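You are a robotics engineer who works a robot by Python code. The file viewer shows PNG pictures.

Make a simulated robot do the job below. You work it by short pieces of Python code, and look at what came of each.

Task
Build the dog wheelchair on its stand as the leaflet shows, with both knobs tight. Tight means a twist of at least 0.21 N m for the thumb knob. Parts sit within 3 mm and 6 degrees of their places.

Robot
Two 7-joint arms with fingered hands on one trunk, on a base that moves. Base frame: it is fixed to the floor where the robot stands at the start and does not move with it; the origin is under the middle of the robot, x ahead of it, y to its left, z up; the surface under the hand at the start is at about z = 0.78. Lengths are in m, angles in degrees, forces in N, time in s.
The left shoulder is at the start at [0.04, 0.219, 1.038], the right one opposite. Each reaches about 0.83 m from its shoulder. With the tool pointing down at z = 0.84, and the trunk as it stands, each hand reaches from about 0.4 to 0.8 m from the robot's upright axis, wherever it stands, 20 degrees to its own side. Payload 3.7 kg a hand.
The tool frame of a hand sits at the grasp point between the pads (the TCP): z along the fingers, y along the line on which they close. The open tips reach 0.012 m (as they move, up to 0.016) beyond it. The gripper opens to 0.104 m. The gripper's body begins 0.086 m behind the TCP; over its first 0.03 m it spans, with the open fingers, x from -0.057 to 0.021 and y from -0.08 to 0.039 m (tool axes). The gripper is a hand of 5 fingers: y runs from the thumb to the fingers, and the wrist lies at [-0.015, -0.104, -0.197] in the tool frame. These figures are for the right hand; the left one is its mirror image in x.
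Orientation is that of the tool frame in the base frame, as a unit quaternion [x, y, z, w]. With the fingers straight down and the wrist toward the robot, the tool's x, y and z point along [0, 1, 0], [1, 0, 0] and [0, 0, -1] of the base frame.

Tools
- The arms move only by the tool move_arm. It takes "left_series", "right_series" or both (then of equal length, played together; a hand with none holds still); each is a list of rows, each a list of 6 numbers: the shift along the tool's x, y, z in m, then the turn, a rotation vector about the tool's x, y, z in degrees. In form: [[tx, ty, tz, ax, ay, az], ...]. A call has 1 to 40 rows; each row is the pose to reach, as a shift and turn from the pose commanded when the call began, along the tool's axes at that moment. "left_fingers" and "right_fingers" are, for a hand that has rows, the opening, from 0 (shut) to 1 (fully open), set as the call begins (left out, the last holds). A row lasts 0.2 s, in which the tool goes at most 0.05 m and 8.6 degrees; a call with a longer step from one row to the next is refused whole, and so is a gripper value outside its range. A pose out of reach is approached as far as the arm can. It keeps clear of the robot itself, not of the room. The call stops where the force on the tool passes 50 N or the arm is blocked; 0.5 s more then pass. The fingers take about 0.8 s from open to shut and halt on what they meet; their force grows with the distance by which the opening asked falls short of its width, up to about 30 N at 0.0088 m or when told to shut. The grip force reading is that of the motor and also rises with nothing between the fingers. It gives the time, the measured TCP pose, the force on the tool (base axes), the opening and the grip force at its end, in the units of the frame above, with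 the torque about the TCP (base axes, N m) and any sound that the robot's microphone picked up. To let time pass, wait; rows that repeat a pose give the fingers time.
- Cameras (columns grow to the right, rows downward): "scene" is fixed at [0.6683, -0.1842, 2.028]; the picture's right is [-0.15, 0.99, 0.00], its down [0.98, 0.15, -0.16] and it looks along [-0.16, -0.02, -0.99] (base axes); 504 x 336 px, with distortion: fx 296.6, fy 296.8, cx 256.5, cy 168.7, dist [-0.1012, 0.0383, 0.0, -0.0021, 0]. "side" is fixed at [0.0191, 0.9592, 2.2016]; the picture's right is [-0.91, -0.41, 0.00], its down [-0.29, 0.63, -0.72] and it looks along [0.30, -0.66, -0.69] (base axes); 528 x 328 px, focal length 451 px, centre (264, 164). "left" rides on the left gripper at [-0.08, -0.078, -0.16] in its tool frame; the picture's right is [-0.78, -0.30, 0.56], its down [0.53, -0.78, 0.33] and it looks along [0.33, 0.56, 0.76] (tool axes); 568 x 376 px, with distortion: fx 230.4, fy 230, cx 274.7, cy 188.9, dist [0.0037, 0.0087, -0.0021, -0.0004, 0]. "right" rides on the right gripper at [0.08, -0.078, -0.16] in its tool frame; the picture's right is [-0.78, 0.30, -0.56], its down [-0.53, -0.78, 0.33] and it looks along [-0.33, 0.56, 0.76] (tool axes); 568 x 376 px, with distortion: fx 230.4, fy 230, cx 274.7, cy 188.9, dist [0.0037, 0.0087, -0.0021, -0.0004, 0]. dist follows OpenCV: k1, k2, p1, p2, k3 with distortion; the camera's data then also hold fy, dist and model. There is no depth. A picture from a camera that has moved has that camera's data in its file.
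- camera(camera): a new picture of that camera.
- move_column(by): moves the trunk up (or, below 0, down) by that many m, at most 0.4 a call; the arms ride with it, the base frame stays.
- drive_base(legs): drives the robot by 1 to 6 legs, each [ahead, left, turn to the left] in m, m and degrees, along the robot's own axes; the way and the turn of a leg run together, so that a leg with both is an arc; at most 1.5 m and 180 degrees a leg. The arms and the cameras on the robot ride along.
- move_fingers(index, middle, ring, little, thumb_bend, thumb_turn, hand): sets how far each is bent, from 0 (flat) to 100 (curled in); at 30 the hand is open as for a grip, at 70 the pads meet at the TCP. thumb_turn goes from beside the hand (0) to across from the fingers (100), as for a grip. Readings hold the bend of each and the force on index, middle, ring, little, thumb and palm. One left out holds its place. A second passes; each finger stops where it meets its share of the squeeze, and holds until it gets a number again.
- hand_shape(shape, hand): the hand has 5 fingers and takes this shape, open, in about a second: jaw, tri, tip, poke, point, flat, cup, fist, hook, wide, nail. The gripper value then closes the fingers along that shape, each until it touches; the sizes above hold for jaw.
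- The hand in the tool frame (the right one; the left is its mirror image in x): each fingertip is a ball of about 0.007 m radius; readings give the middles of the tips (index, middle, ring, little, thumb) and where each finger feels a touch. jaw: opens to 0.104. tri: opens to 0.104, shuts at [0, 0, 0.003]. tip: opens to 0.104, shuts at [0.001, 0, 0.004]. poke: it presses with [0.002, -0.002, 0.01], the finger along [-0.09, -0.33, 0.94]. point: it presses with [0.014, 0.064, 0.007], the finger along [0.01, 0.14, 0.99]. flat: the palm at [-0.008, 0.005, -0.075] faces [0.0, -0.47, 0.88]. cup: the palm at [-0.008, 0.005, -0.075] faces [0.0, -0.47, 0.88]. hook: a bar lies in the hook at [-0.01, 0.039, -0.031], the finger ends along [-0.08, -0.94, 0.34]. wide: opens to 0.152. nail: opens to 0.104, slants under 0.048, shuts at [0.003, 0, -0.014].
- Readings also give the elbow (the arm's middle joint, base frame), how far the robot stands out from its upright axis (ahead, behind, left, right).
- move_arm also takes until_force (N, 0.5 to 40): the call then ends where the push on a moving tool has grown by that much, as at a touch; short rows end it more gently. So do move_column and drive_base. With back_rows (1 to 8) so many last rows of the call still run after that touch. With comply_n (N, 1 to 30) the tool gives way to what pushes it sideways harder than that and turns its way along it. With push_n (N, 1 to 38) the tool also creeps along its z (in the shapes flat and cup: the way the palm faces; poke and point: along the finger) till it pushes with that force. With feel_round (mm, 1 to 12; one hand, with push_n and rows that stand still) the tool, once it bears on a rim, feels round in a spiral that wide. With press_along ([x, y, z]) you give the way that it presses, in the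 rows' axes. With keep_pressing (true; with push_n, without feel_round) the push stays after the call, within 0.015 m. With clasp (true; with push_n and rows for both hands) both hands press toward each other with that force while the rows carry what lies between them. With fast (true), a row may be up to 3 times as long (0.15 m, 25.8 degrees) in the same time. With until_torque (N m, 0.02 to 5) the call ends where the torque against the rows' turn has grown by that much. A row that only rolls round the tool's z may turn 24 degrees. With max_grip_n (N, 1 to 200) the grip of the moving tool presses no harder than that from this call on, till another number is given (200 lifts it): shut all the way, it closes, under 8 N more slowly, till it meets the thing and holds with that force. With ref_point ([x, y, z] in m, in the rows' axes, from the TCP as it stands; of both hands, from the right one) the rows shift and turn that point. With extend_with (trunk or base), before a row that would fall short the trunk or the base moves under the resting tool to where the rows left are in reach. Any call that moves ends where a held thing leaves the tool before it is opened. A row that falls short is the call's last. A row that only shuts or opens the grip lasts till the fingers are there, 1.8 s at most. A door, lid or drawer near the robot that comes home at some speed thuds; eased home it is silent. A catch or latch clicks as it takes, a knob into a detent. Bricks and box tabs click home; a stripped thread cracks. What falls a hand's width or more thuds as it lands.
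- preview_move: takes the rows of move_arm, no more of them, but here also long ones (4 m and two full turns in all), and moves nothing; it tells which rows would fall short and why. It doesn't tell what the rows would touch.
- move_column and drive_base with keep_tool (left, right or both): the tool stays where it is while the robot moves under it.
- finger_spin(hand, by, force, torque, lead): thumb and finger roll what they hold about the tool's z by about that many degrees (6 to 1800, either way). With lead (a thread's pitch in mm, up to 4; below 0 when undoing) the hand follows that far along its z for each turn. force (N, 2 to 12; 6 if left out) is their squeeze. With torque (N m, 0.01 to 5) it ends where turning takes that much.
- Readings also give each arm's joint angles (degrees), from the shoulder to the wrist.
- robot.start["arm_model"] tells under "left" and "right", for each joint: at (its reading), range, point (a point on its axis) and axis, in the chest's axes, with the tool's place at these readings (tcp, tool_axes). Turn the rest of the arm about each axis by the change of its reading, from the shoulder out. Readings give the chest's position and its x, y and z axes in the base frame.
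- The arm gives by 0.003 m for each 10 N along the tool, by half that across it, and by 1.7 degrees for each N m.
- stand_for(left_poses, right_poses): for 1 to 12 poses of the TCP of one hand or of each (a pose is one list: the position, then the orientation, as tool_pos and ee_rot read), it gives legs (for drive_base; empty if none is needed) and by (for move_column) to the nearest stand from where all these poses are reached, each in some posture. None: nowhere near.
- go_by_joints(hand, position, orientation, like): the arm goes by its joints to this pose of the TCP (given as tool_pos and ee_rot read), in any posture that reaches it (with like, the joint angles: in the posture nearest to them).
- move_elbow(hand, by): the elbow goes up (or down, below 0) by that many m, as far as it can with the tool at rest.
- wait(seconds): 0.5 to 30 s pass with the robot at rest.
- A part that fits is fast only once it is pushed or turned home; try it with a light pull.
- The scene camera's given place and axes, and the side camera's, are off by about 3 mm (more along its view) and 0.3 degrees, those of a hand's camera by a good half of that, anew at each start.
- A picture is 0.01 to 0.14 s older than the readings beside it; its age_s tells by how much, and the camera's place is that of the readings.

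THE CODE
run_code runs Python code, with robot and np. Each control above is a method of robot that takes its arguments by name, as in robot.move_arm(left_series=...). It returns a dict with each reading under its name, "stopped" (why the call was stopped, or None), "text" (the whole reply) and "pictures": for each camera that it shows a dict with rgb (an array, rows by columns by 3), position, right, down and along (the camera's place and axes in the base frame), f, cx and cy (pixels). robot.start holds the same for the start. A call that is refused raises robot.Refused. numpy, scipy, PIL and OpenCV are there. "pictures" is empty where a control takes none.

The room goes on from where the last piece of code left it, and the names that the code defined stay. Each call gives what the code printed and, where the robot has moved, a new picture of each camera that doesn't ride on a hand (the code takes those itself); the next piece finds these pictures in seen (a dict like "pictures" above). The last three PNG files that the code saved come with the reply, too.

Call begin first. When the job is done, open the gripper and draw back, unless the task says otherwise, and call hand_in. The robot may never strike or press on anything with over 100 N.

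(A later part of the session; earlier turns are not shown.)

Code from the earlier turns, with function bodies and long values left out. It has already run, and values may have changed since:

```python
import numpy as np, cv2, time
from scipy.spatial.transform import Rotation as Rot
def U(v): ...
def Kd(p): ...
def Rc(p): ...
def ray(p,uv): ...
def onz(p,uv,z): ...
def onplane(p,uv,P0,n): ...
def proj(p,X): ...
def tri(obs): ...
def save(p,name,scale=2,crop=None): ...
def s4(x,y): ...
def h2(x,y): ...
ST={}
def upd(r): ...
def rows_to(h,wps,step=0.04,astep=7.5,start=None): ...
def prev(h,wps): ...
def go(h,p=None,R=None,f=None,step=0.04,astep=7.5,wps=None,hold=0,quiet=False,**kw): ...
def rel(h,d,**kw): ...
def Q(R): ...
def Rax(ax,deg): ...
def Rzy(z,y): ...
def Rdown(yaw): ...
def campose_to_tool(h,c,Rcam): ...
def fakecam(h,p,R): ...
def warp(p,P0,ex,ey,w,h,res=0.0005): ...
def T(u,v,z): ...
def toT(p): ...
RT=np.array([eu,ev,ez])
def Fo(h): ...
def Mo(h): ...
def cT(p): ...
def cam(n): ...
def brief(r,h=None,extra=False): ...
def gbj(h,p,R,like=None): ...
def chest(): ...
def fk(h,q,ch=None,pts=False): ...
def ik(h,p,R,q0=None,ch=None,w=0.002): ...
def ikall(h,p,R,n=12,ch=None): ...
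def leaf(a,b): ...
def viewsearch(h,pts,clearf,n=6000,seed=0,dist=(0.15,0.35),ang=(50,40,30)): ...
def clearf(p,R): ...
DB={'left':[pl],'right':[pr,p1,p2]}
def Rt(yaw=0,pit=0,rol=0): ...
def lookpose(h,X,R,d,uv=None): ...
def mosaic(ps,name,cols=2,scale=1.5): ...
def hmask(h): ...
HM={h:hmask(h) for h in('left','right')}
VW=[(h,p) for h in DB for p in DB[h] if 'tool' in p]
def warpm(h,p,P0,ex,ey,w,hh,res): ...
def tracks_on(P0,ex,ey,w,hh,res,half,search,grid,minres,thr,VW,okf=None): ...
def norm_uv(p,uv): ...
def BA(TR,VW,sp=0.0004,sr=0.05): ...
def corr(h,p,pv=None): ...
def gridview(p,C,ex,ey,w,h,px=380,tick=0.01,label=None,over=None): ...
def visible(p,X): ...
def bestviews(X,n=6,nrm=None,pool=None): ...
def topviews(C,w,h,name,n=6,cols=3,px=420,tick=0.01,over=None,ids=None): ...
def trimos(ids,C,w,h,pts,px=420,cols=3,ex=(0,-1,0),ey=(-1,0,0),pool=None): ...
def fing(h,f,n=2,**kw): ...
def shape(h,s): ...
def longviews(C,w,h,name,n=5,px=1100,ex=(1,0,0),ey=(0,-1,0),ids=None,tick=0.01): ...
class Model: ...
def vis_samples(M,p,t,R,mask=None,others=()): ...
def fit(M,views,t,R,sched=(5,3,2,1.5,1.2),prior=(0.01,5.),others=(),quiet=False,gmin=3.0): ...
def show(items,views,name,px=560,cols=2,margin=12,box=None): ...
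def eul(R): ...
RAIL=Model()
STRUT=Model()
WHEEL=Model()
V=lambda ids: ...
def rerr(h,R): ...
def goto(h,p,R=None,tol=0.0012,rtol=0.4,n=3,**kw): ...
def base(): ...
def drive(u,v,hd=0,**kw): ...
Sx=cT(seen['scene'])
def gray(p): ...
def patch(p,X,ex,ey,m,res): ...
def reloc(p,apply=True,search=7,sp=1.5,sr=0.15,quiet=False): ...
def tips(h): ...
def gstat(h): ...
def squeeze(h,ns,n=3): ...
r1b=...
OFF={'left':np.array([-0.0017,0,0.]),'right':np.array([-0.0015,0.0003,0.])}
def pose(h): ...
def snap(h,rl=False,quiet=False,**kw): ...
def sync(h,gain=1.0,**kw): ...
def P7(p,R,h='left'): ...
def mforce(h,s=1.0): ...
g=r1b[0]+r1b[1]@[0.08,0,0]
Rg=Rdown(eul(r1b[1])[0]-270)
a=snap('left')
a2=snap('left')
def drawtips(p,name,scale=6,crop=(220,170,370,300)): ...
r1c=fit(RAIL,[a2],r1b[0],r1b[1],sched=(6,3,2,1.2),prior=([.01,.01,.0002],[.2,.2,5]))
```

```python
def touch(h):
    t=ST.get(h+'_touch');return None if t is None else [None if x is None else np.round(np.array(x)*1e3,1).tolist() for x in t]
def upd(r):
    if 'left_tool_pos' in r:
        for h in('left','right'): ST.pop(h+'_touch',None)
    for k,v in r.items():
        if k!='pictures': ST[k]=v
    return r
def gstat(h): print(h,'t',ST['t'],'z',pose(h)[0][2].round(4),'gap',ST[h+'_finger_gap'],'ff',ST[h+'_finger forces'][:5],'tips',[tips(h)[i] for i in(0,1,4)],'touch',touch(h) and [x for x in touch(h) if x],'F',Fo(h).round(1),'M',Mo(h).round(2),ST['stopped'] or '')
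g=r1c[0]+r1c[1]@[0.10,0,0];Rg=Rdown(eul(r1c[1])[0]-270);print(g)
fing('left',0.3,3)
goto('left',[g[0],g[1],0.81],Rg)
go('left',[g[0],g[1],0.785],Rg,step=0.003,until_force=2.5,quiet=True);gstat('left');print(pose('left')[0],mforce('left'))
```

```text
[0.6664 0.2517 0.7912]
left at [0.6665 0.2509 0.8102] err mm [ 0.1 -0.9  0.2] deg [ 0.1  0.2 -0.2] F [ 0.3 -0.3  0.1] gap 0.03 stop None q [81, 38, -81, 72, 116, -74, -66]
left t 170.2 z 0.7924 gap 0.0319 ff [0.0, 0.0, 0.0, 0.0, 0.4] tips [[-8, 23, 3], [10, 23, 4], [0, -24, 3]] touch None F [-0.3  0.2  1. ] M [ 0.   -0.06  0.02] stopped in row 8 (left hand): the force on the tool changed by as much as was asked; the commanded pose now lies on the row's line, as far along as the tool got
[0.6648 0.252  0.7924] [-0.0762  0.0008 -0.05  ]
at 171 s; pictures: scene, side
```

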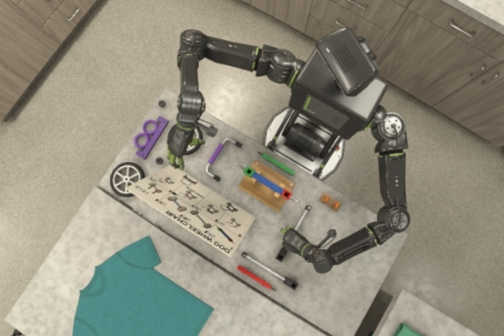

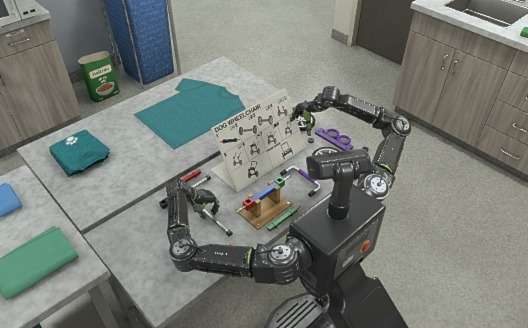

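```python
rel('left',[0,0,0.0005],quiet=True)
fing('left',0.2,3);squeeze('left',[4],8);squeeze('left',[8])
a=snap('left')
for i in range(3):
    rel('left',[0,0,0.003],hold=2,quiet=True);gstat('left')
for i in range(3):
    print(mforce('left',1));gstat('left')
a2=snap('left')
save(np.dstack([cv2.cvtColor(x['rgb'],cv2.COLOR_RGB2GRAY) for x in(a,a2,a2)]),'a.png',3,(200,20,568,330))
```

```text
left t 175.0 z 0.7924 gap 0.0128 ff [1.5, 1.1, 0.0, 0.1, 3.0] tips [[-9, 13, 3], [9, 12, 3], [0, -14, 3]] touch [[-8.7, 7.2, 3.5], [8.0, 5.1, 4.2], [0.4, -8.3, 4.2]] F [0.5 0.1 0.1] M [-0.01 -0.02  0.05] 
left t 175.7 z 0.7926 gap 0.0116 ff [3.6, 2.6, 0.0, 0.0, 6.1] tips [[-8, 12, 4], [9, 11, 4], [0, -14, 3]] touch [[-8.9, 7.1, 3.2], [9.3, 4.3, 3.2], [-0.7, -7.9, 2.7]] F [ 0.4  0.2 -0.1] M [-0.01 -0.   -0.01] 
left t 176.4 z 0.7965 gap 0.0116 ff [3.4, 2.6, 0.0, 0.0, 5.9] tips [[-8, 12, 4], [9, 11, 4], [0, -14, 3]] touch [[-9.8, 7.1, 3.8], [8.7, 4.6, 4.9], [-1.0, -8.1, 4.3]] F [-1.2  0.1 -1.3] M [0.03 0.01 0.04] 
left t 177.1 z 0.7988 gap 0.0115 ff [3.5, 2.5, 0.1, 0.1, 5.8] tips [[-8, 12, 4], [9, 11, 4], [0, -14, 3]] touch [[-9.1, 7.9, 4.5], [9.1, 4.6, 5.2], [-0.3, -7.9, 4.1]] F [ 0.6  0.8 -1.7] M [-0.    0.03  0.  ] 
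left t 177.8 z 0.8011 gap 0.0107 ff [3.0, 2.8, 0.0, 0.0, 5.7] tips [[-8, 11, 5], [9, 11, 4], [1, -13, 2]] touch [[-8.1, 6.1, 3.8], [8.5, 5.9, 4.7], [1.3, -8.3, 3.7]] F [ 0.4  0.3 -0.6] M [-0.01  0.03  0.01] 
[ 0.2092  0.0438 -0.68  ]
left t 178.8 z 0.801 gap 0.0107 ff [3.0, 2.8, 0.1, 0.1, 5.8] tips [[-8, 11, 5], [9, 11, 4], [1, -13, 2]] touch [[-7.8, 5.7, 3.9], [8.3, 6.1, 5.2], [0.5, -8.5, 4.3]] F [-0.7 -0.2 -2. ] M [-0.01  0.02  0.03] 
[-0.2116 -0.1422 -0.63  ]
left t 179.8 z 0.801 gap 0.0107 ff [3.0, 2.7, 0.1, 0.0, 5.7] tips [[-8, 11, 5], [9, 11, 4], [1, -13, 2]] touch [[-8.1, 6.7, 4.3], [9.2, 6.9, 5.4], [1.0, -7.8, 3.9]] F [-0.4 -0.3 -0.9] M [-0.01  0.04  0.  ] 
[-0.2108 -0.0661 -0.84  ]
left t 180.8 z 0.801 gap 0.0115 ff [3.1, 3.1, 0.0, 0.0, 6.1] tips [[-7, 11, 3], [9, 11, 4], [0, -14, 3]] touch [[-8.1, 5.5, 3.3], [8.2, 5.0, 5.1], [0.4, -7.8, 4.5]] F [ 0.4 -0.4 -1.2] M [-0.02  0.04  0.  ]
at 181 s; pictures: scene, side, a.png
```

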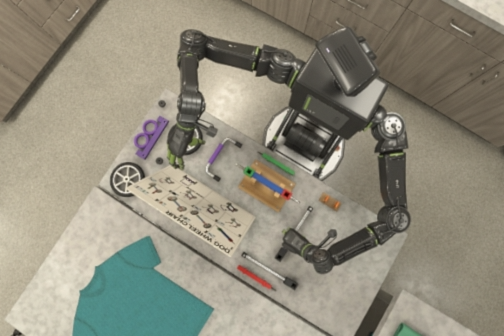

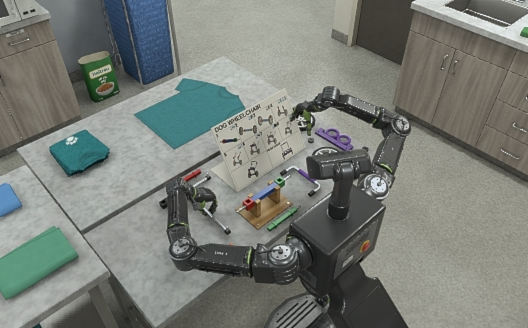

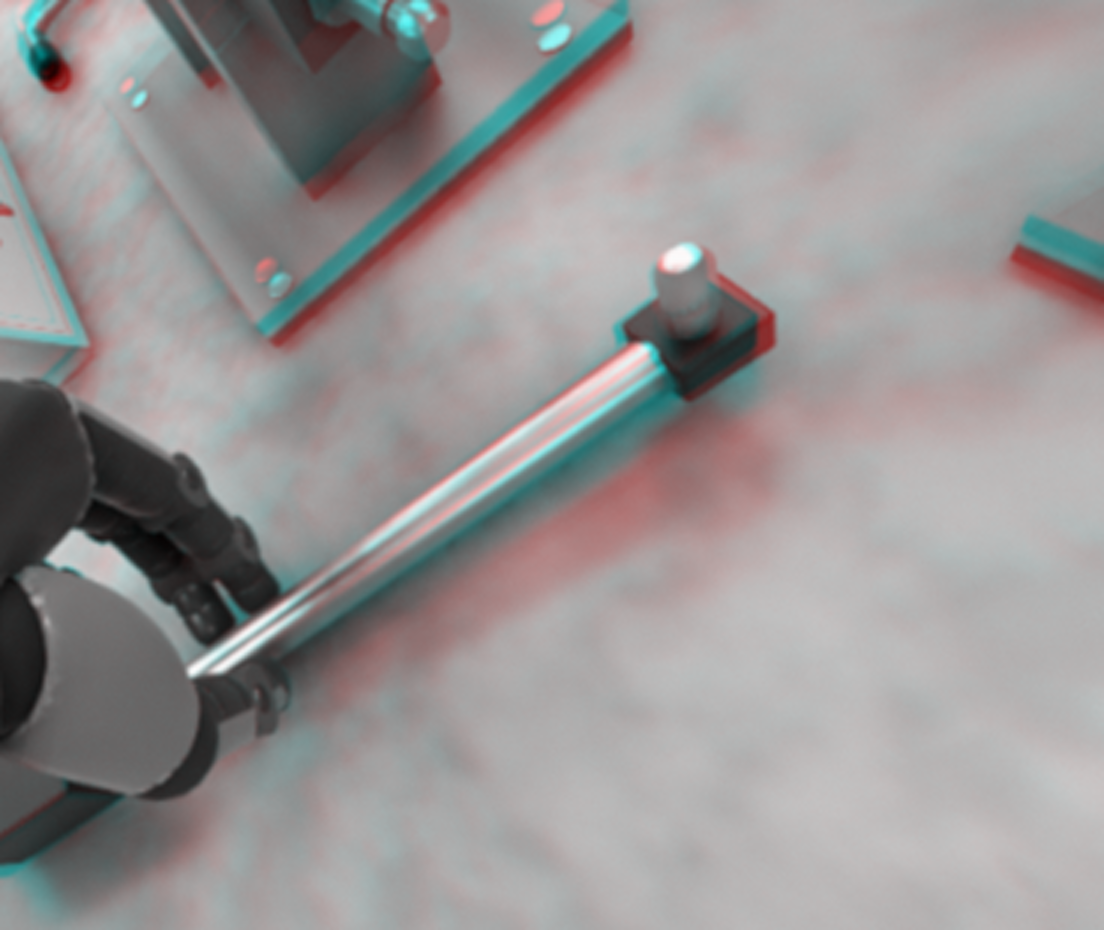

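```python
def handmask(p):
    h=p['hand'];m=np.ones((376,568),np.uint8);mx=(lambda x:x) if h=='right' else (lambda x:2*277-x)
    poly=np.array([(308,160),(335,138),(375,140),(425,190),(500,232),(600,228),(600,376),(395,376),(345,280),(320,200)],float);poly[:,0]=mx(poly[:,0])
    cv2.fillPoly(m,[poly.astype(np.int32)],0)
    tp,tR=p['tool'];uv=proj(p,p['tips']@tR.T+tp)
    for i in range(4):
        if p['tips'][i][2]<-0.04: continue
        k=np.array([mx(325),165+6*i]);mid=(k+uv[i])/2+np.array([mx(0)-mx(6),-6])*np.linalg.norm(k-uv[i])/80
        cv2.polylines(m,[np.array([k,mid,uv[i]]).astype(np.int32)],False,0,22)
        cv2.line(m,tuple(k.astype(int)),tuple(mid.astype(int)),0,32)
    cv2.line(m,(int(mx(320)),200),(int(mx(300)),205),0,36)
    k=np.array([mx(335),238]);t=uv[4];gap=-p['tips'][4][1]
    j=k*0.42+t*0.58+np.array([0,7])
    cv2.line(m,tuple(k.astype(int)),tuple(((k+j)/2).astype(int)),0,68);cv2.line(m,tuple(((k+j)/2).astype(int)),tuple(j.astype(int)),0,48);cv2.line(m,tuple(j.astype(int)),tuple((t+[0,4]).astype(int)),0,30)
    m[:4]=0;m[-4:]=0;m[:,:4]=0;m[:,-4:]=0
    return m
_snap=snap
def snap(h,rl=False,quiet=False,**kw):
    p=_snap(h,rl,quiet,**kw);p['mask']=handmask(p);return p
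def maskview(p):
    im=p['rgb'].copy();cs,_=cv2.findContours(p['mask'],cv2.RETR_LIST,cv2.CHAIN_APPROX_NONE);cv2.drawContours(im,cs,-1,(255,0,0),1);return im
for i in range(2):
    rel('left',[0,0,0.005],hold=2,quiet=True,step=0.003);gstat('left')
goto('right',[0.55,0.0,0.98],Rt(15,0,35))
print(mforce('left',2));gstat('left')
a=snap('left',True);b_=snap('right',True)
mosaic([maskview(a),maskview(b_)],'b.png',2,1.2)
rr=fit(RAIL,[a,b_],r1c[0]+[0,0,0.012],r1c[1],sched=(8,5,3,2,1.2),prior=(.01,10));print(eul(rr[1]))
show([(RAIL,*rr)],[a,b_],'a.png',px=700)
```

```text
left t 181.7 z 0.8059 gap 0.0115 ff [3.2, 3.0, 0.0, 0.0, 6.2] tips [[-7, 11, 3], [9, 11, 4], [0, -14, 3]] touch [[-7.6, 6.5, 3.5], [8.3, 5.3, 5.1], [-0.2, -7.7, 4.4]] F [-0.4  0.1 -0.5] M [-0.04  0.05  0.  ] 
left t 182.6 z 0.8104 gap 0.0115 ff [3.1, 2.9, 0.1, 0.0, 6.2] tips [[-7, 11, 3], [9, 11, 4], [0, -14, 3]] touch [[-7.8, 6.3, 3.9], [7.8, 4.8, 5.2], [-0.1, -8.2, 4.1]] F [-0.1  0.2 -0.8] M [-0.    0.01  0.02] 
right at [ 0.5486 -0.0012  0.9793] err mm [-1.4 -1.2 -0.7] deg [ 0.1 -0.  -0.1] F [ 0.2 -0.4  0.8] gap 0.0985 stop None q [99, 64, -81, 125, -86, 54, -118]
   * left_touch : [[-0.0079, 0.0067, 0.0041], [0.008, 0.0057, 0.0047], None, None, [-0.0007, -0.0085, 0.0041]]
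[-0.0446  0.0031 -0.65  ]
left t 188.6 z 0.8105 gap 0.0008 ff [0.0, 0.0, 0.0, 0.0, 0.0] tips [[-8, 8, 4], [10, 4, 3], [-1, -7, 2]] touch None F [-0.4  0.4 -1. ] M [-0.03  0.01 -0.02] 
reloc left n 66 med 0.23 dx [ 0.93  0.15 -0.49 -0.03 -0.09  0.06]
reloc right n 149 med 0.11 dx [ 2.4  -0.29  1.48  0.02 -0.06  0.08]
fit n 329 med 0.48 inl 0.52 t [0.7643 0.2418 0.8021] d [-1.65 -0.77 -3.34  1.07 -2.3   0.73] sd [0.12 0.14 0.3  0.6  0.15 0.06]
[175.41   3.51  -1.31]
at 189 s; pictures: scene, side, b.png, a.png
```

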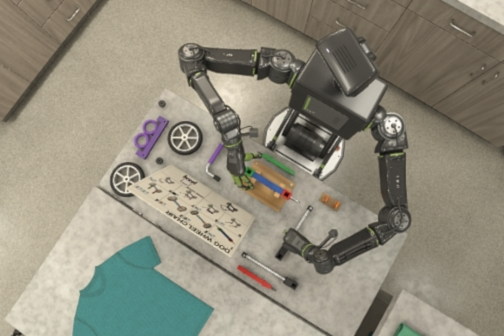

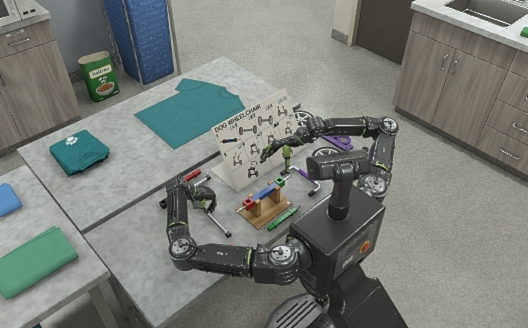

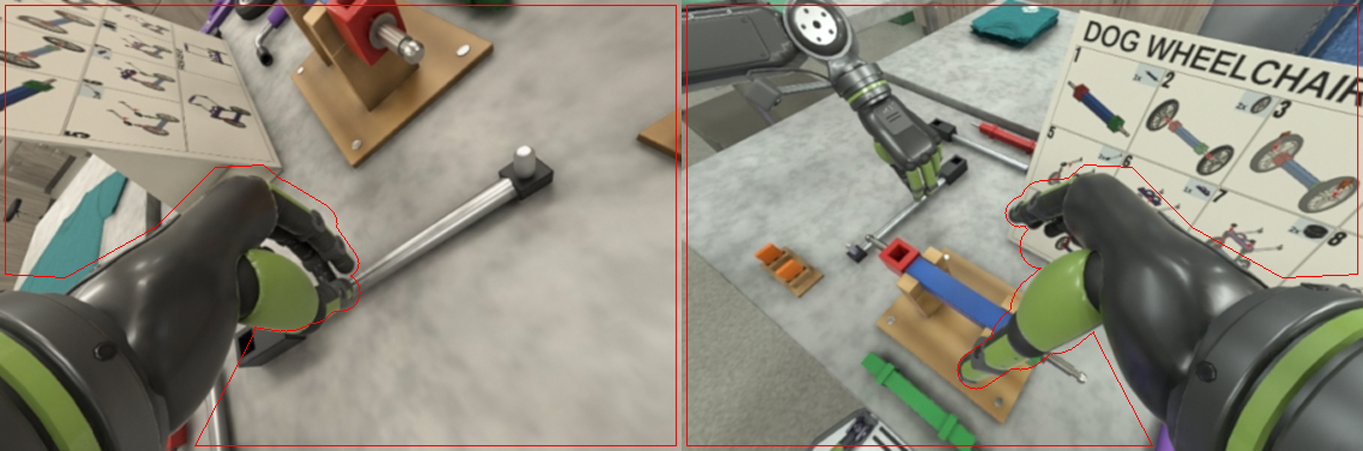

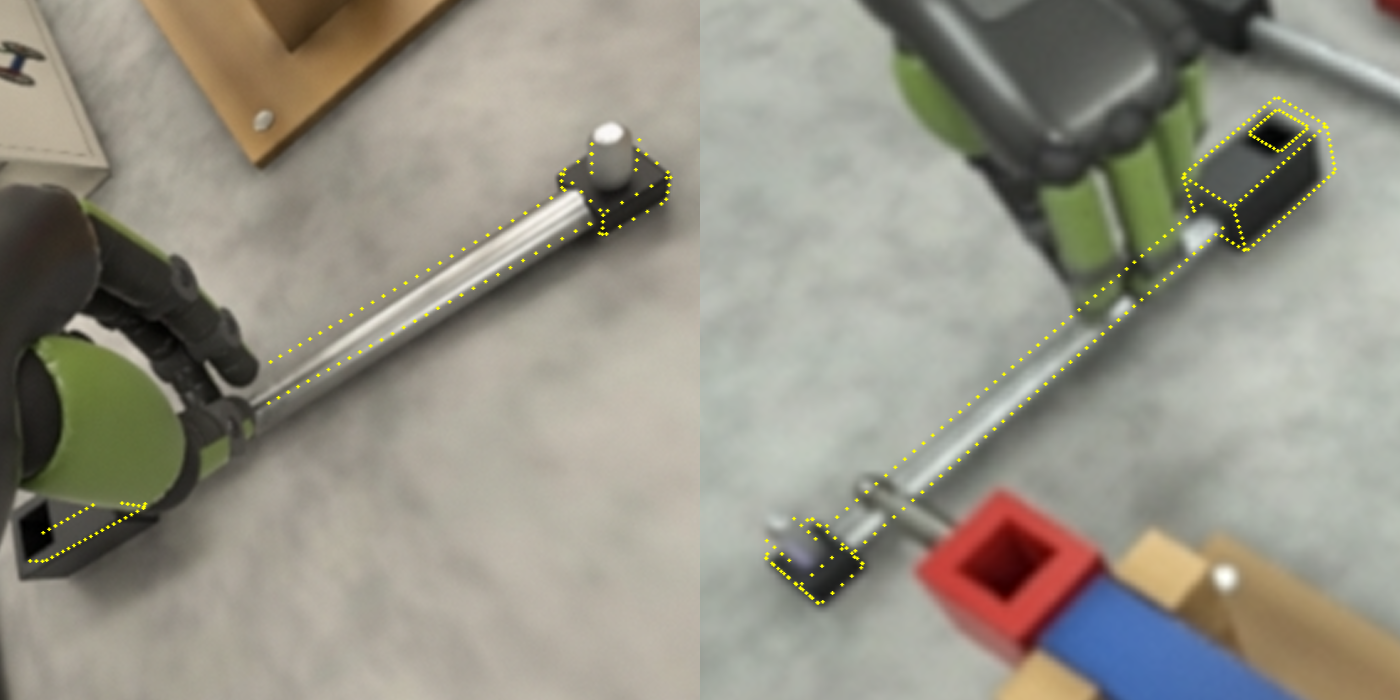

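```python
OFF['right']=OFF['right']+[0.0012,0,0.0005]
fing('left',0.5,3)
goto('left',[0.70,0.25,0.88],None)
a=snap('left',True)
def fitflat(M,views,t,R,**kw): return fit(M,views,t,R,sched=(8,5,3,2,1.2),prior=([.01,.01,.0002],[.2,.2,5]),**kw)
r1c=fitflat(RAIL,[a,b_],r1c[0],r1c[1]);print(eul(r1c[1]))
g=r1c[0]+r1c[1]@[0.026,0,0];Rg=Rdown(eul(r1c[1])[0]-270)
goto('left',[g[0],g[1],0.82],Rg)
goto('left',[g[0],g[1],0.796],Rg,step=0.01,until_force=5)
fing('left',0.33,3);squeeze('left',[4],6);squeeze('left',[10,20])
seq=[snap('left')]
rel('left',[0,0,0.045],step=0.009,hold=1,quiet=True);gstat('left');seq.append(snap('left'))
for i in range(4):
    print(mforce('left',2));gstat('left');seq.append(snap('left'))
mosaic([s['rgb'][10:290,250:568] for s in seq],'a.png',3,1.5)
```

```text
left at [0.7002 0.2484 0.8777] err mm [ 0.2 -1.6 -2.3] deg [-0.   0.2  0. ] F [ 0.8 -0.   0.2] gap 0.0505 stop None q [89, 31, -80, 60, 118, -83, -67]
reloc left n 104 med 0.23 dx [ 0.    0.51 -0.59 -0.02 -0.07  0.06]
fit n 388 med 0.49 inl 0.51 t [0.7654 0.2502 0.7933] d [-0.56  7.61 -0.18  0.12 -0.04  2.81] sd [0.1  0.14 0.16 0.19 0.08 0.05]
[177.55   1.35  -0.16]
left at [0.7375 0.2481 0.8196] err mm [-2.  -3.1 -0.4] deg [ 0.3 -0.2  0.6] F [0.4 0.5 0.4] gap 0.0505 stop None q [84, 24, -79, 45, 115, -81, -74]
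left at [0.7394 0.2515 0.7958] err mm [-0.   0.3 -0.2] deg [ 0.  -0.1 -0.1] F [ 0.6 -0.8  0. ] gap 0.0505 stop None q [82, 24, -78, 43, 115, -80, -77]
left t 201.6 z 0.7958 gap 0.0228 ff [2.8, 1.3, 0.0, 0.0, 4.0] tips [[-9, 18, 3], [8, 19, 4], [1, -21, 3]] touch [[-9.7, 13.2, 4.0], [7.9, 13.4, 4.8], [0.3, -15.3, 3.1]] F [-0.3 -0.8 -0.2] M [-0.03  0.01  0.01] 
left t 202.4 z 0.7955 gap 0.0232 ff [5.8, 3.7, 0.0, 0.1, 9.7] tips [[-9, 18, 3], [9, 17, 4], [0, -21, 4]] touch [[-8.9, 13.4, 4.5], [9.2, 12.7, 3.7], [-0.4, -14.2, 2.7]] F [ 0.7 -0.3 -0.2] M [-0.01  0.04  0.08] 
left t 203.1 z 0.7956 gap 0.0205 ff [10.3, 8.5, 0.1, 0.0, 18.8] tips [[-7, 17, 4], [9, 17, 4], [1, -20, 3]] touch [[-8.1, 12.8, 4.3], [8.6, 12.3, 4.6], [1.4, -14.8, 3.2]] F [-0.4 -1.6 -0.6] M [ 0.    0.   -0.03] 
left t 204.9 z 0.8397 gap 0.0204 ff [10.0, 9.1, 0.1, 0.0, 18.9] tips [[-8, 18, 4], [9, 17, 4], [1, -19, 3]] touch [[-7.7, 14.0, 4.5], [8.8, 12.2, 4.2], [2.0, -15.1, 2.3]] F [-0.2  0.6 -0.3] M [ 0.01 -0.04  0.  ] 
[-0.1023  0.1416 -0.81  ]
left t 206.9 z 0.8396 gap 0.0204 ff [9.9, 9.0, 0.0, 0.0, 18.9] tips [[-8, 18, 4], [9, 17, 4], [1, -19, 3]] touch [[-8.4, 13.0, 3.7], [10.1, 13.0, 3.8], [1.1, -15.3, 3.7]] F [ 0.7  0.5 -0.4] M [-0.01 -0.04 -0.01] 
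[ 0.1177 -0.0485 -0.81  ]
left t 208.9 z 0.8396 gap 0.0204 ff [9.9, 8.9, 0.1, 0.0, 19.0] tips [[-8, 18, 4], [9, 17, 4], [1, -19, 3]] touch [[-8.8, 13.2, 3.5], [8.2, 13.2, 4.3], [1.0, -15.3, 3.1]] F [ 0.3  0.2 -1.1] M [ 0.01 -0.04 -0.02] 
[ 0.0531  0.0546 -0.64  ]
left t 210.9 z 0.8396 gap 0.0204 ff [9.9, 9.0, 0.0, 0.0, 19.0] tips [[-8, 18, 4], [9, 17, 4], [1, -19, 3]] touch [[-8.1, 13.4, 4.3], [9.1, 13.7, 3.7], [0.9, -14.8, 2.7]] F [ 0.1 -0.1 -1. ] M [-0.03 -0.04 -0.04] 
[ 0.1224  0.1484 -0.77  ]
left t 212.9 z 0.8396 gap 0.0204 ff [10.0, 9.0, 0.1, 0.0, 18.9] tips [[-8, 18, 4], [9, 17, 4], [1, -19, 3]] touch [[-8.1, 13.4, 4.4], [8.5, 13.0, 3.7], [1.0, -15.6, 2.3]] F [ 0.1 -0.1 -1.3] M [-0.04 -0.04 -0.02]
at 213 s; pictures: scene, side, a.png
```

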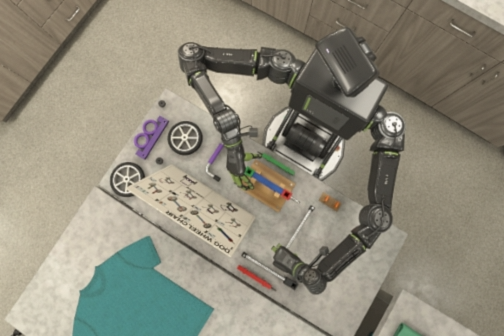

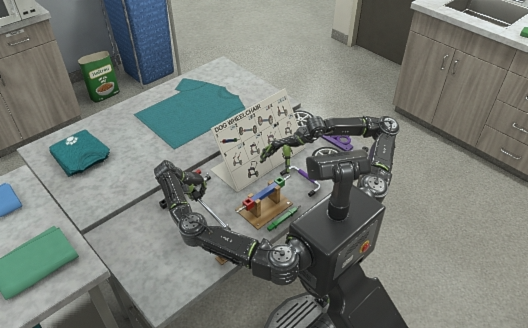

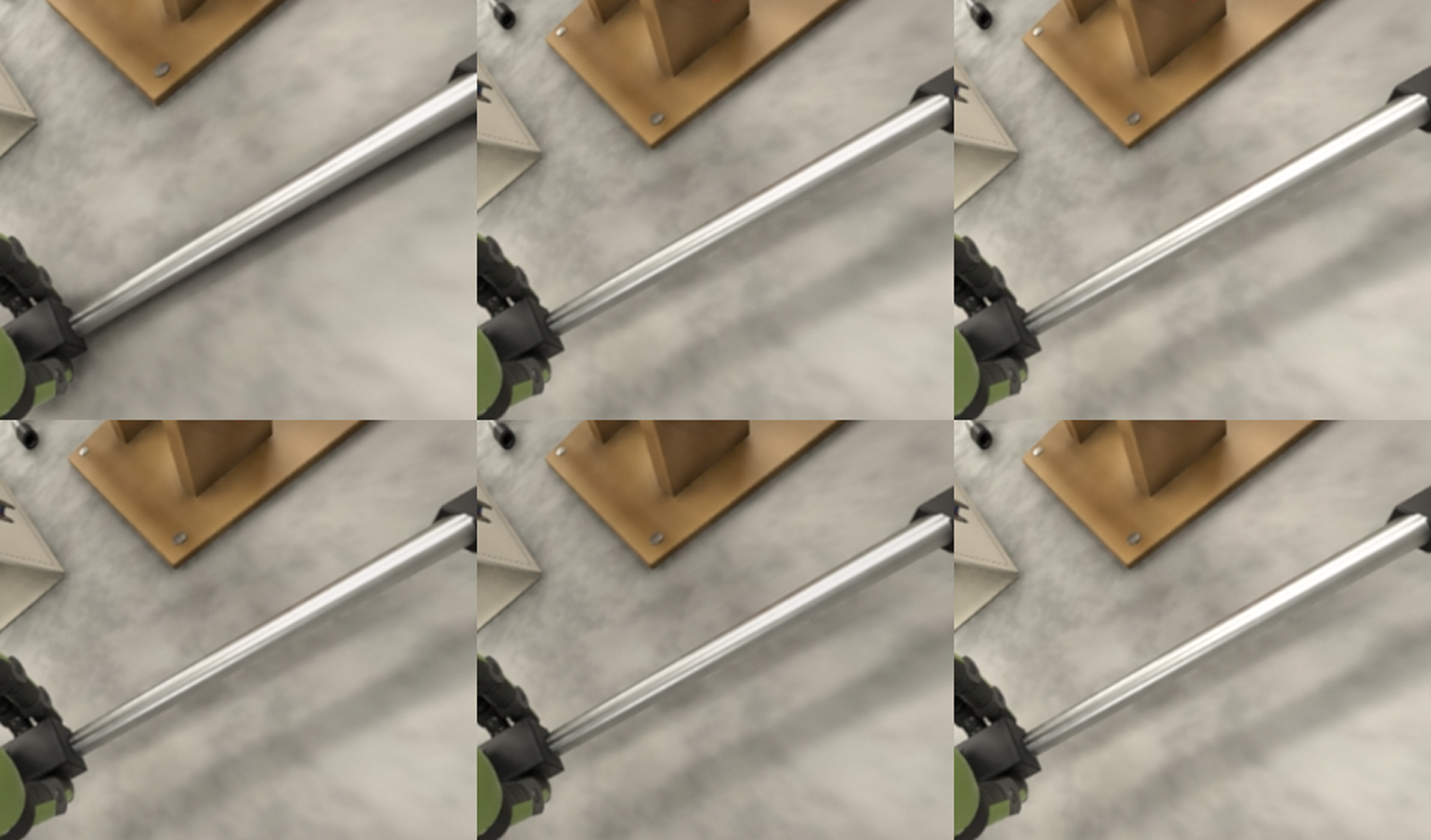

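```python
a=seq[-1];reloc(a);b_=snap('right',True)
t0_=r1c[0]+[0,0,0.046];R0_=r1c[1]@Rax([0,1,0],4)
rr=fit(RAIL,[a,b_],t0_,R0_,sched=(8,5,3,2,1.2),prior=(.005,5));print(eul(rr[1]))
show([(RAIL,*rr)],[a,b_],'a.png',px=600)
go('right',[0.55,-0.2,1.0],Rt(0,0,10),quiet=True)
Rp=Rdown(0)
wps=[(pose('left')[0]+[0,0,0.03],None),([0.73,0.34,0.87],Rdown(-45)),([0.70,0.434,0.87],Rp)]
prev('left',wps+[([0.70,0.434,0.796],Rp)])
go('left',wps=wps,step=0.02,astep=5,quiet=True);gstat('left')
save(snap('left'),'b.png',1.5)
```

```text
reloc left n 61 med 0.31 dx [ 0.96  0.2  -0.39 -0.03 -0.08  0.1 ]
reloc right n 149 med 0.12 dx [-0.16  0.38 -0.18 -0.07  0.03  0.11]
fit n 326 med 0.31 inl 0.65 t [0.7656 0.2536 0.8375] d [ 0.17  3.4  -1.76 10.38  0.93  1.27] sd [0.11 0.12 0.21 0.71 0.09 0.08]
[177.96   4.01 -10.54]
every row is in reach
left fingertips at the last pose, as now bent (base frame): [[0.829, 0.117, 0.793], [0.836, 0.133, 0.793], [0.821, 0.156, 0.862], [0.824, 0.168, 0.866], [0.799, 0.14, 0.794]]
left t 219.8 z 0.8694 gap 0.0203 ff [10.2, 8.5, 0.1, 0.0, 18.8] tips [[-8, 18, 4], [10, 18, 4], [1, -19, 3]] touch [[-8.5, 14.5, 3.9], [9.9, 13.1, 3.7], [0.7, -15.1, 3.0]] F [ 0.4 -0.  -0.2] M [ 0.05 -0.02  0.01]
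at 220 s; pictures: scene, side, a.png, b.png
```

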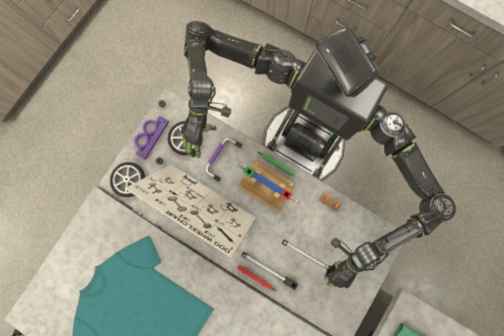

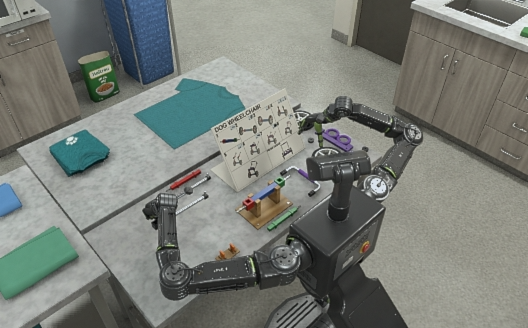

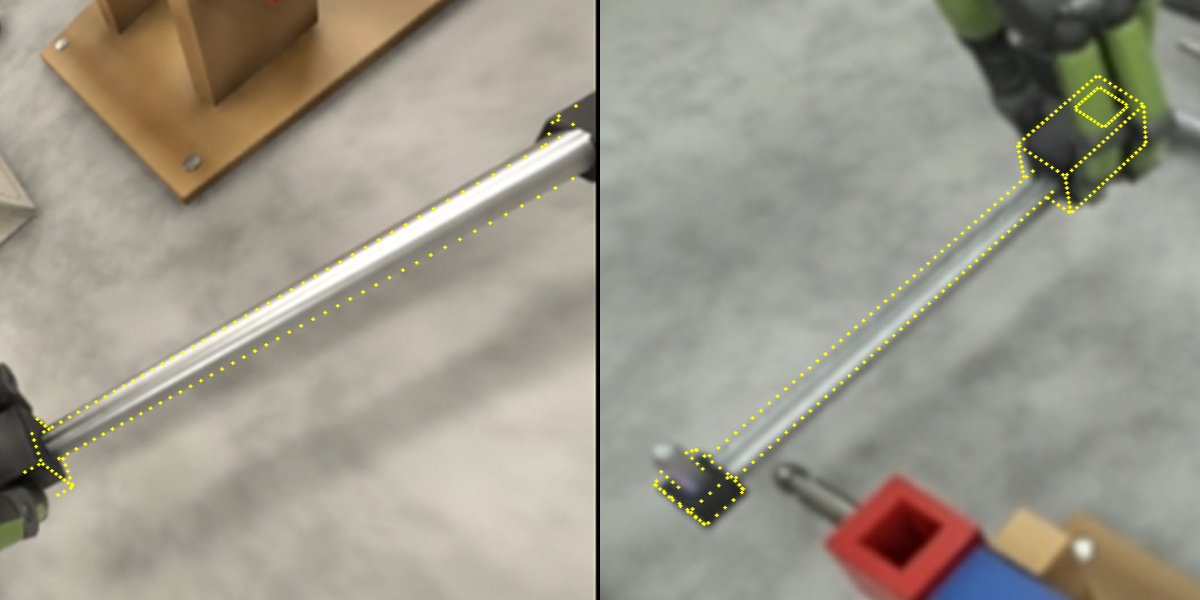

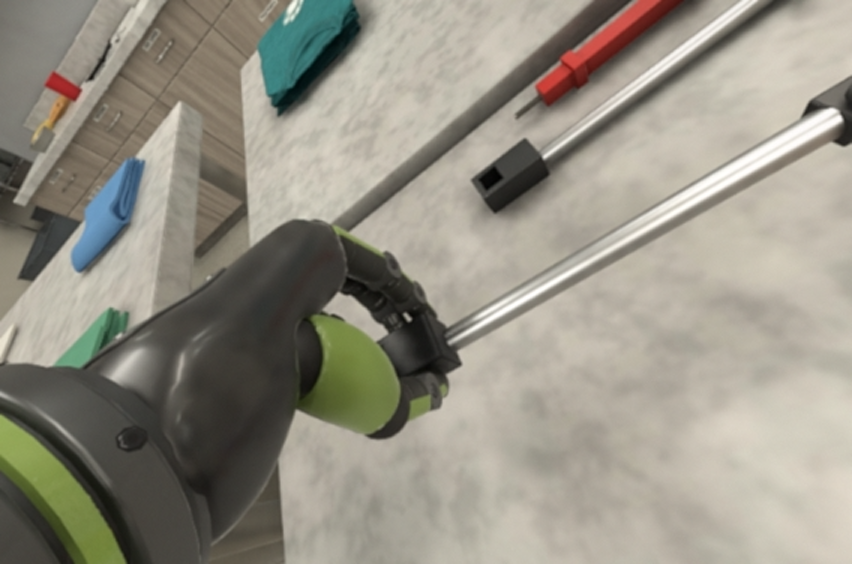

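```python
go('left',[0.70,0.434,0.812],Rp,step=0.015,quiet=True)
go('left',[0.70,0.434,0.793],Rp,step=0.003,until_force=2.5,quiet=True);gstat('left')
squeeze('left',[6]);fing('left',0.45,4);gstat('left')
go('left',[0.70,0.434,0.88],Rp,quiet=True)
a=snap('left',True)
go('left',[0.62,0.38,0.92],Rt(10,0,0),quiet=True,hold=1)
a2=snap('left',True)
rail1=fitflat(RAIL,[a,a2],[0.70,0.46,0.7935],Rax([0,0,1],-90)@Rax([0,1,0],1.3));print(eul(rail1[1]))
rail2=fitflat(RAIL,[a,a2]+V([1,7,2]),[0.836,0.357,0.7935],Rax([0,0,1],-90)@Rax([0,1,0],1.3));print(eul(rail2[1]))
red=fit(STRUT,[a,a2]+V([1,2,20]),[0.888,0.127,0.791],Rzy([0,1,0],[0,0,1]));print(red[1][:,2])
show([(RAIL,*rail1),(RAIL,*rail2),(STRUT,*red)],[a,a2],'a.png',px=700,box=([0.78,0.3,0.79],0.4))
```

```text
left t 223.2 z 0.7956 gap 0.0193 ff [10.8, 8.8, 0.0, 0.0, 19.7] tips [[-9, 17, 4], [9, 18, 4], [1, -19, 2]] touch [[-8.5, 12.2, 4.2], [9.5, 12.6, 3.5], [0.4, -14.2, 2.7]] F [ 0.2 -0.7  0.1] M [0.02 0.01 0.  ] stopped in row 7 (left hand): the force on the tool changed by as much as was asked; the commanded pose now lies on the row's line, as far along as the tool got
left t 224.3 z 0.7955 gap 0.0213 ff [5.1, 2.7, 0.0, 0.0, 7.6] tips [[-9, 17, 4], [9, 18, 4], [1, -21, 3]] touch [[-8.4, 12.4, 4.6], [9.2, 13.0, 5.1], [-0.5, -15.6, 3.0]] F [ 0.1 -1.1  0.7] M [-0.02  0.01 -0.05] 
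left t 226.1 z 0.7955 gap 0.0459 ff [0.0, 0.1, 0.0, 0.0, 0.1] tips [[-8, 31, 4], [9, 31, 3], [0, -32, 3]] touch None F [-0.8  0.4 -0.4] M [0.02 0.01 0.01] 
reloc left n 14 med 0.27 dx [ 1.33 -0.05 -0.22 -0.04 -0.07  0.02]
reloc left n 47 med 0.37 dx [ 2.02 -0.13  1.74  0.02 -0.15 -0.06]
fit n 384 med 0.48 inl 0.52 t [0.7022 0.4592 0.7935] d [ 2.17 -0.81 -0.04  0.18  0.08 -1.1 ] sd [0.11 0.11 0.18 0.1  0.18 0.05]
[-91.1    1.48  -0.08]
fit n 1079 med 0.34 inl 0.66 t [0.8346 0.3557 0.7931] d [-1.39 -1.26 -0.39  0.06 -0.04 -0.2 ] sd [0.14 0.05 0.15 0.07 0.16 0.06]
[-90.2    1.36   0.04]
fit n 1063 med 0.25 inl 0.68 t [0.8885 0.1266 0.7915] d [ 0.46 -0.44  0.53 -0.07 -3.79 -0.3 ] sd [0.26 0.06 0.27 0.17 0.29 0.15]
[ 0.0053  1.     -0.001 ]
at 228 s; pictures: scene, side, a.png
```

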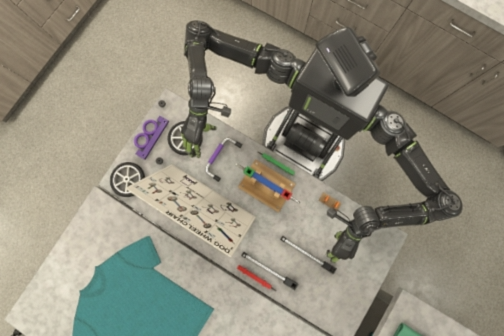

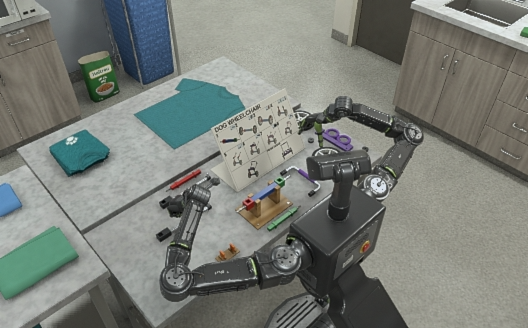

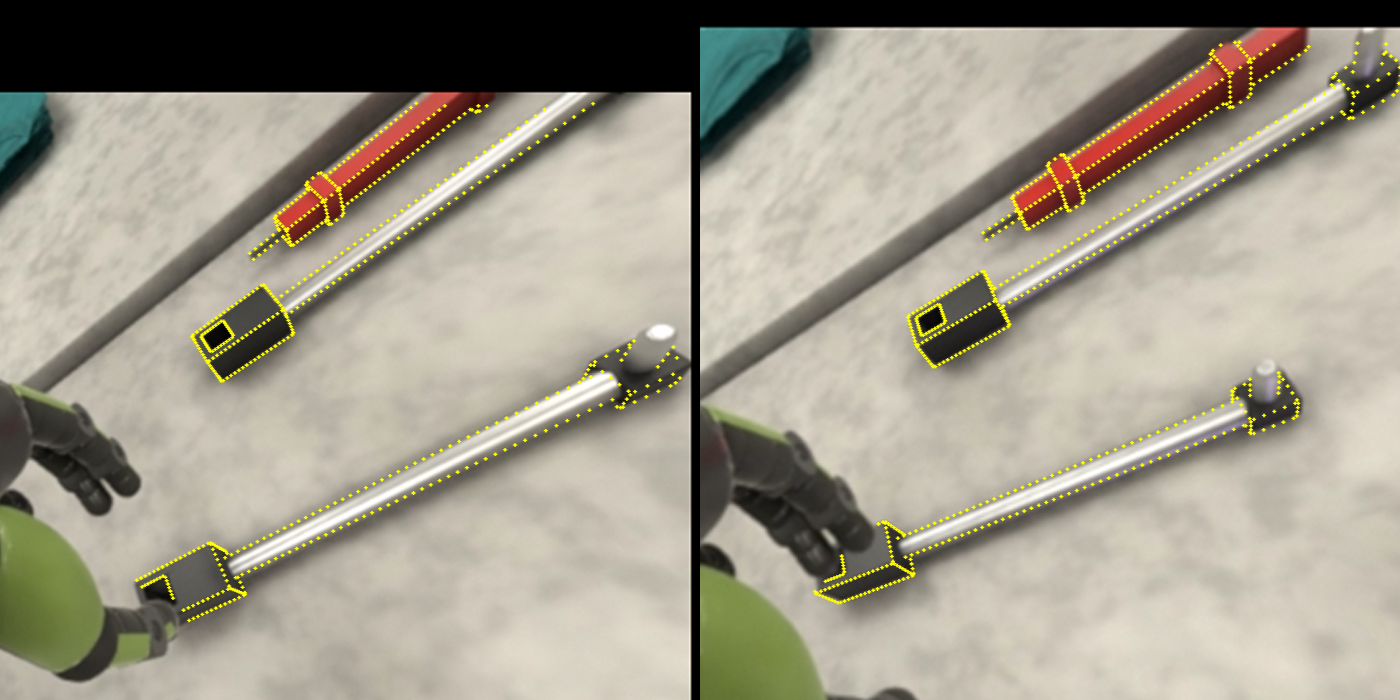

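```python
w1=fit(WHEEL,V([13,14,16,18]),[0.555,-0.348,0.791],np.eye(3),prior=(.01,[.3,.3,.01]));
w2=fit(WHEEL,V([13,14,15]),[0.836,-0.459,0.791],np.eye(3),prior=(.01,[.3,.3,.01]));
def radial(p,C,name=None):
    d=p['position']-C;d[2]=0;d=U(d)
    return gridview(p,C+d*0.073,np.cross([0,0,1],d),[0,0,-1],0.06,0.05,480,0.005)
ims=[radial(p,w[0]) for p,w in((VW[16][1],w2),(VW[15][1],w2),(VW[14][1],w2),(VW[5][1],w1),(VW[3][1],w1),(VW[12][1],w1))]
mosaic(ims,'a.png',3,1)
show([(WHEEL,*w1)],V([13,16]),'b.png',px=650)
for uv in[(0,120),(108,0),(50,60),(370,0),(504,100),(440,50)]: print(uv,onz(Sx,uv,0.0))
print('step',onz(VW[14][1],h2(478,42),0.78),onz(VW[14][1],h2(405,12),0.78), 'corner',onz(VW[14][1],h2(480,693),0.78))
```

```text
fit n 521 med 0.17 inl 0.87 t [ 0.5549 -0.3482  0.7911] d [-0.08 -0.21  0.13  0.04  0.14  0.  ] sd [0.05 0.04 0.11 0.13 0.13 0.01]
fit n 545 med 0.15 inl 0.89 t [ 0.835  -0.4592  0.7913] d [-1.01 -0.2   0.26 -0.16 -0.24 -0.  ] sd [0.2  0.08 0.19 0.12 0.11 0.01]
(0, 120) [ 1.085  -1.9343  0.    ]
(108, 0) [-0.1585 -1.826   0.    ]
(50, 60) [ 0.4998 -1.9036  0.    ]
(370, 0) [-1.2509 -0.0202  0.    ]
(504, 100) [-1.0523  1.2668  0.    ]
(440, 50) [-1.156   0.6542  0.    ]
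step [ 0.9255 -0.5675  0.78  ] [ 0.9228 -0.5049  0.78  ] corner [ 0.4077 -0.5594  0.78  ]
at 228 s; pictures: a.png, b.png
```

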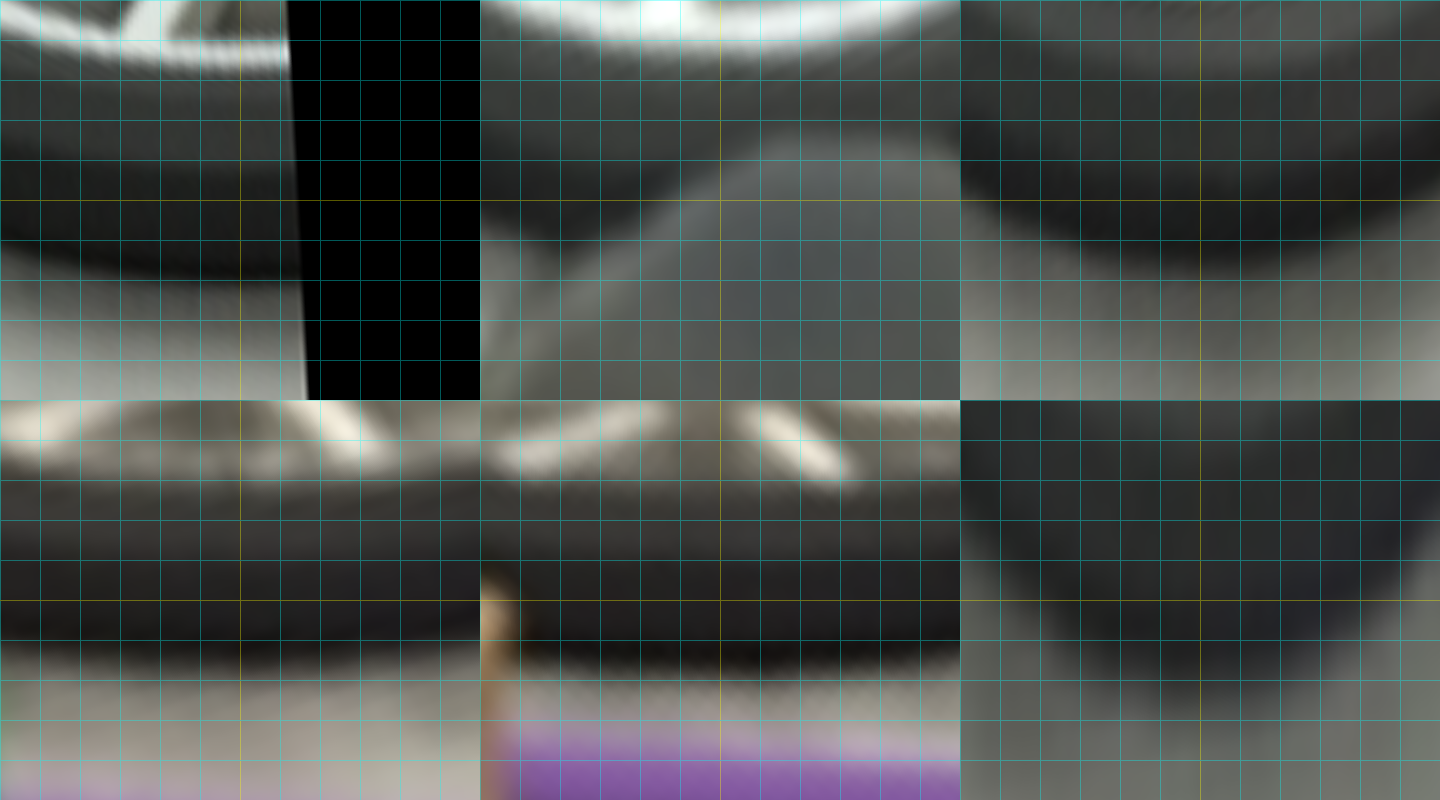

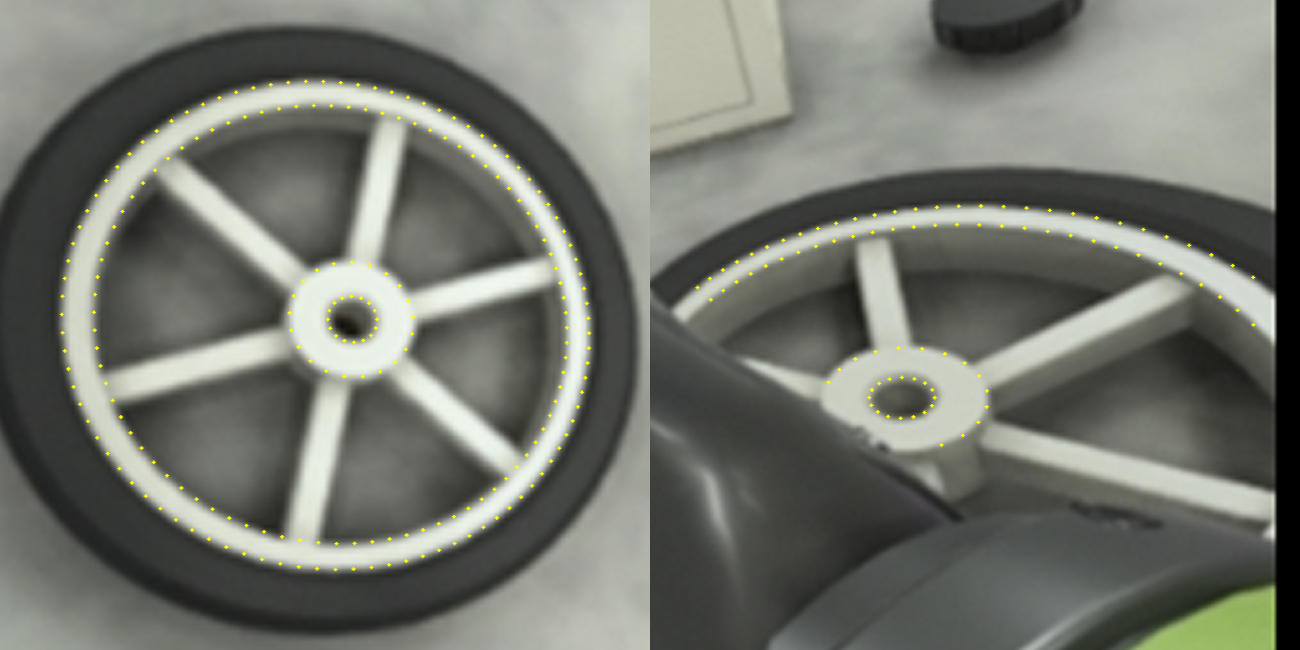

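```python
def chat(u,v,hd=0,z=1.038): return np.array([u,v,z]),Rax([0,0,1],hd)
def Rside(h,roll):
    s=np.radians(roll);return Rzy([0,-1 if h=='left' else 1,0],[np.cos(s),0,-np.sin(s)])
def rep(h,p,R,ch,label='',n=10):
    o=ikall(h,np.array(p,float),R,n=n,ch=ch);seen_=[];out=[]
    for m,q in o:
        P=fk(h,q,ch,True)[2];side=1 if h=='left' else -1
        key=(np.sign(q[5]),)
        if key in seen_: continue
        seen_.append(key);out.append((round(m),q.round().astype(int).tolist(),'elb',P[3].round(2).tolist()))
    print(label,h,out)
for roll in(25,60,90):
    rep('left',[0.546,0.177,0.867],Rside('left',roll),chat(0.03,0.08),roll)
    rep('right',[0.546,-0.063,0.867],Rside('right',roll),chat(0.03,0.03),roll)
rep('left',[0.555,-0.348,0.794],Rdown(-30),chat(0.0,-0.35),'w1')
rep('right',[0.835,-0.459,0.794],Rdown(60),chat(0.17,-0.25,25),'w2')
rep('right',[0.835,-0.459,0.794],Rdown(0),chat(0.17,-0.22,0),'w2')
print(ST['right_joint angles'],ST['left_joint angles'])
```

```text
25 left [(40, [30, 47, -35, 104, 95, -33, 70], 'elb', [0.2, 0.52, 0.85]), (40, [36, 51, -45, 104, -79, 27, -112], 'elb', [0.2, 0.54, 0.88])]
25 right [(40, [24, 38, -22, 104, -93, 44, -110], 'elb', [0.19, -0.38, 0.81]), (40, [30, 46, -34, 104, 94, -34, 70], 'elb', [0.2, -0.41, 0.85])]
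60 left [(45, [46, 49, -45, 99, -81, 54, -77], 'elb', [0.24, 0.53, 0.9]), (36, [80, 57, -93, 99, 128, -33, 89], 'elb', [0.26, 0.55, 1.0])]
60 right [(45, [40, 43, -34, 99, -88, 62, -76], 'elb', [0.23, -0.4, 0.87]), (35, [80, 57, -94, 99, 129, -32, 89], 'elb', [0.26, -0.44, 1.01])]
90 left [(39, [55, 43, -47, 86, -72, 76, -60], 'elb', [0.28, 0.5, 0.91]), (32, [79, 50, -86, 86, 132, -59, 110], 'elb', [0.28, 0.53, 1.0])]
90 right [(40, [55, 42, -47, 86, -72, 75, -60], 'elb', [0.28, -0.39, 0.91]), (31, [79, 50, -87, 86, 133, -58, 109], 'elb', [0.28, -0.42, 1.0])]
w1 left [(39, [62, 18, -59, 89, 44, -76, 29], 'elb', [0.32, -0.05, 0.9]), (31, [76, 22, -79, 89, -125, 65, -141], 'elb', [0.33, -0.03, 0.97])]
w2 right [(50, [54, 70, -48, 72, 100, -65, -42], 'elb', [0.52, -0.65, 0.98]), (34, [54, 70, -48, 72, -80, 65, 138], 'elb', [0.52, -0.65, 0.98])]
w2 right [(47, [69, 33, -59, 69, 48, -68, 31], 'elb', [0.47, -0.6, 0.95]), (26, [73, 35, -67, 69, -127, 64, -146], 'elb', [0.47, -0.6, 0.97])]
[110.7, 80.6, -80.0, 120.4, -89.6, 80.7, -134.9] [101.1, 64.7, -87.4, 118.2, 67.0, -82.1, 63.7]
at 228 s; pictures: none, as the robot has not moved
```

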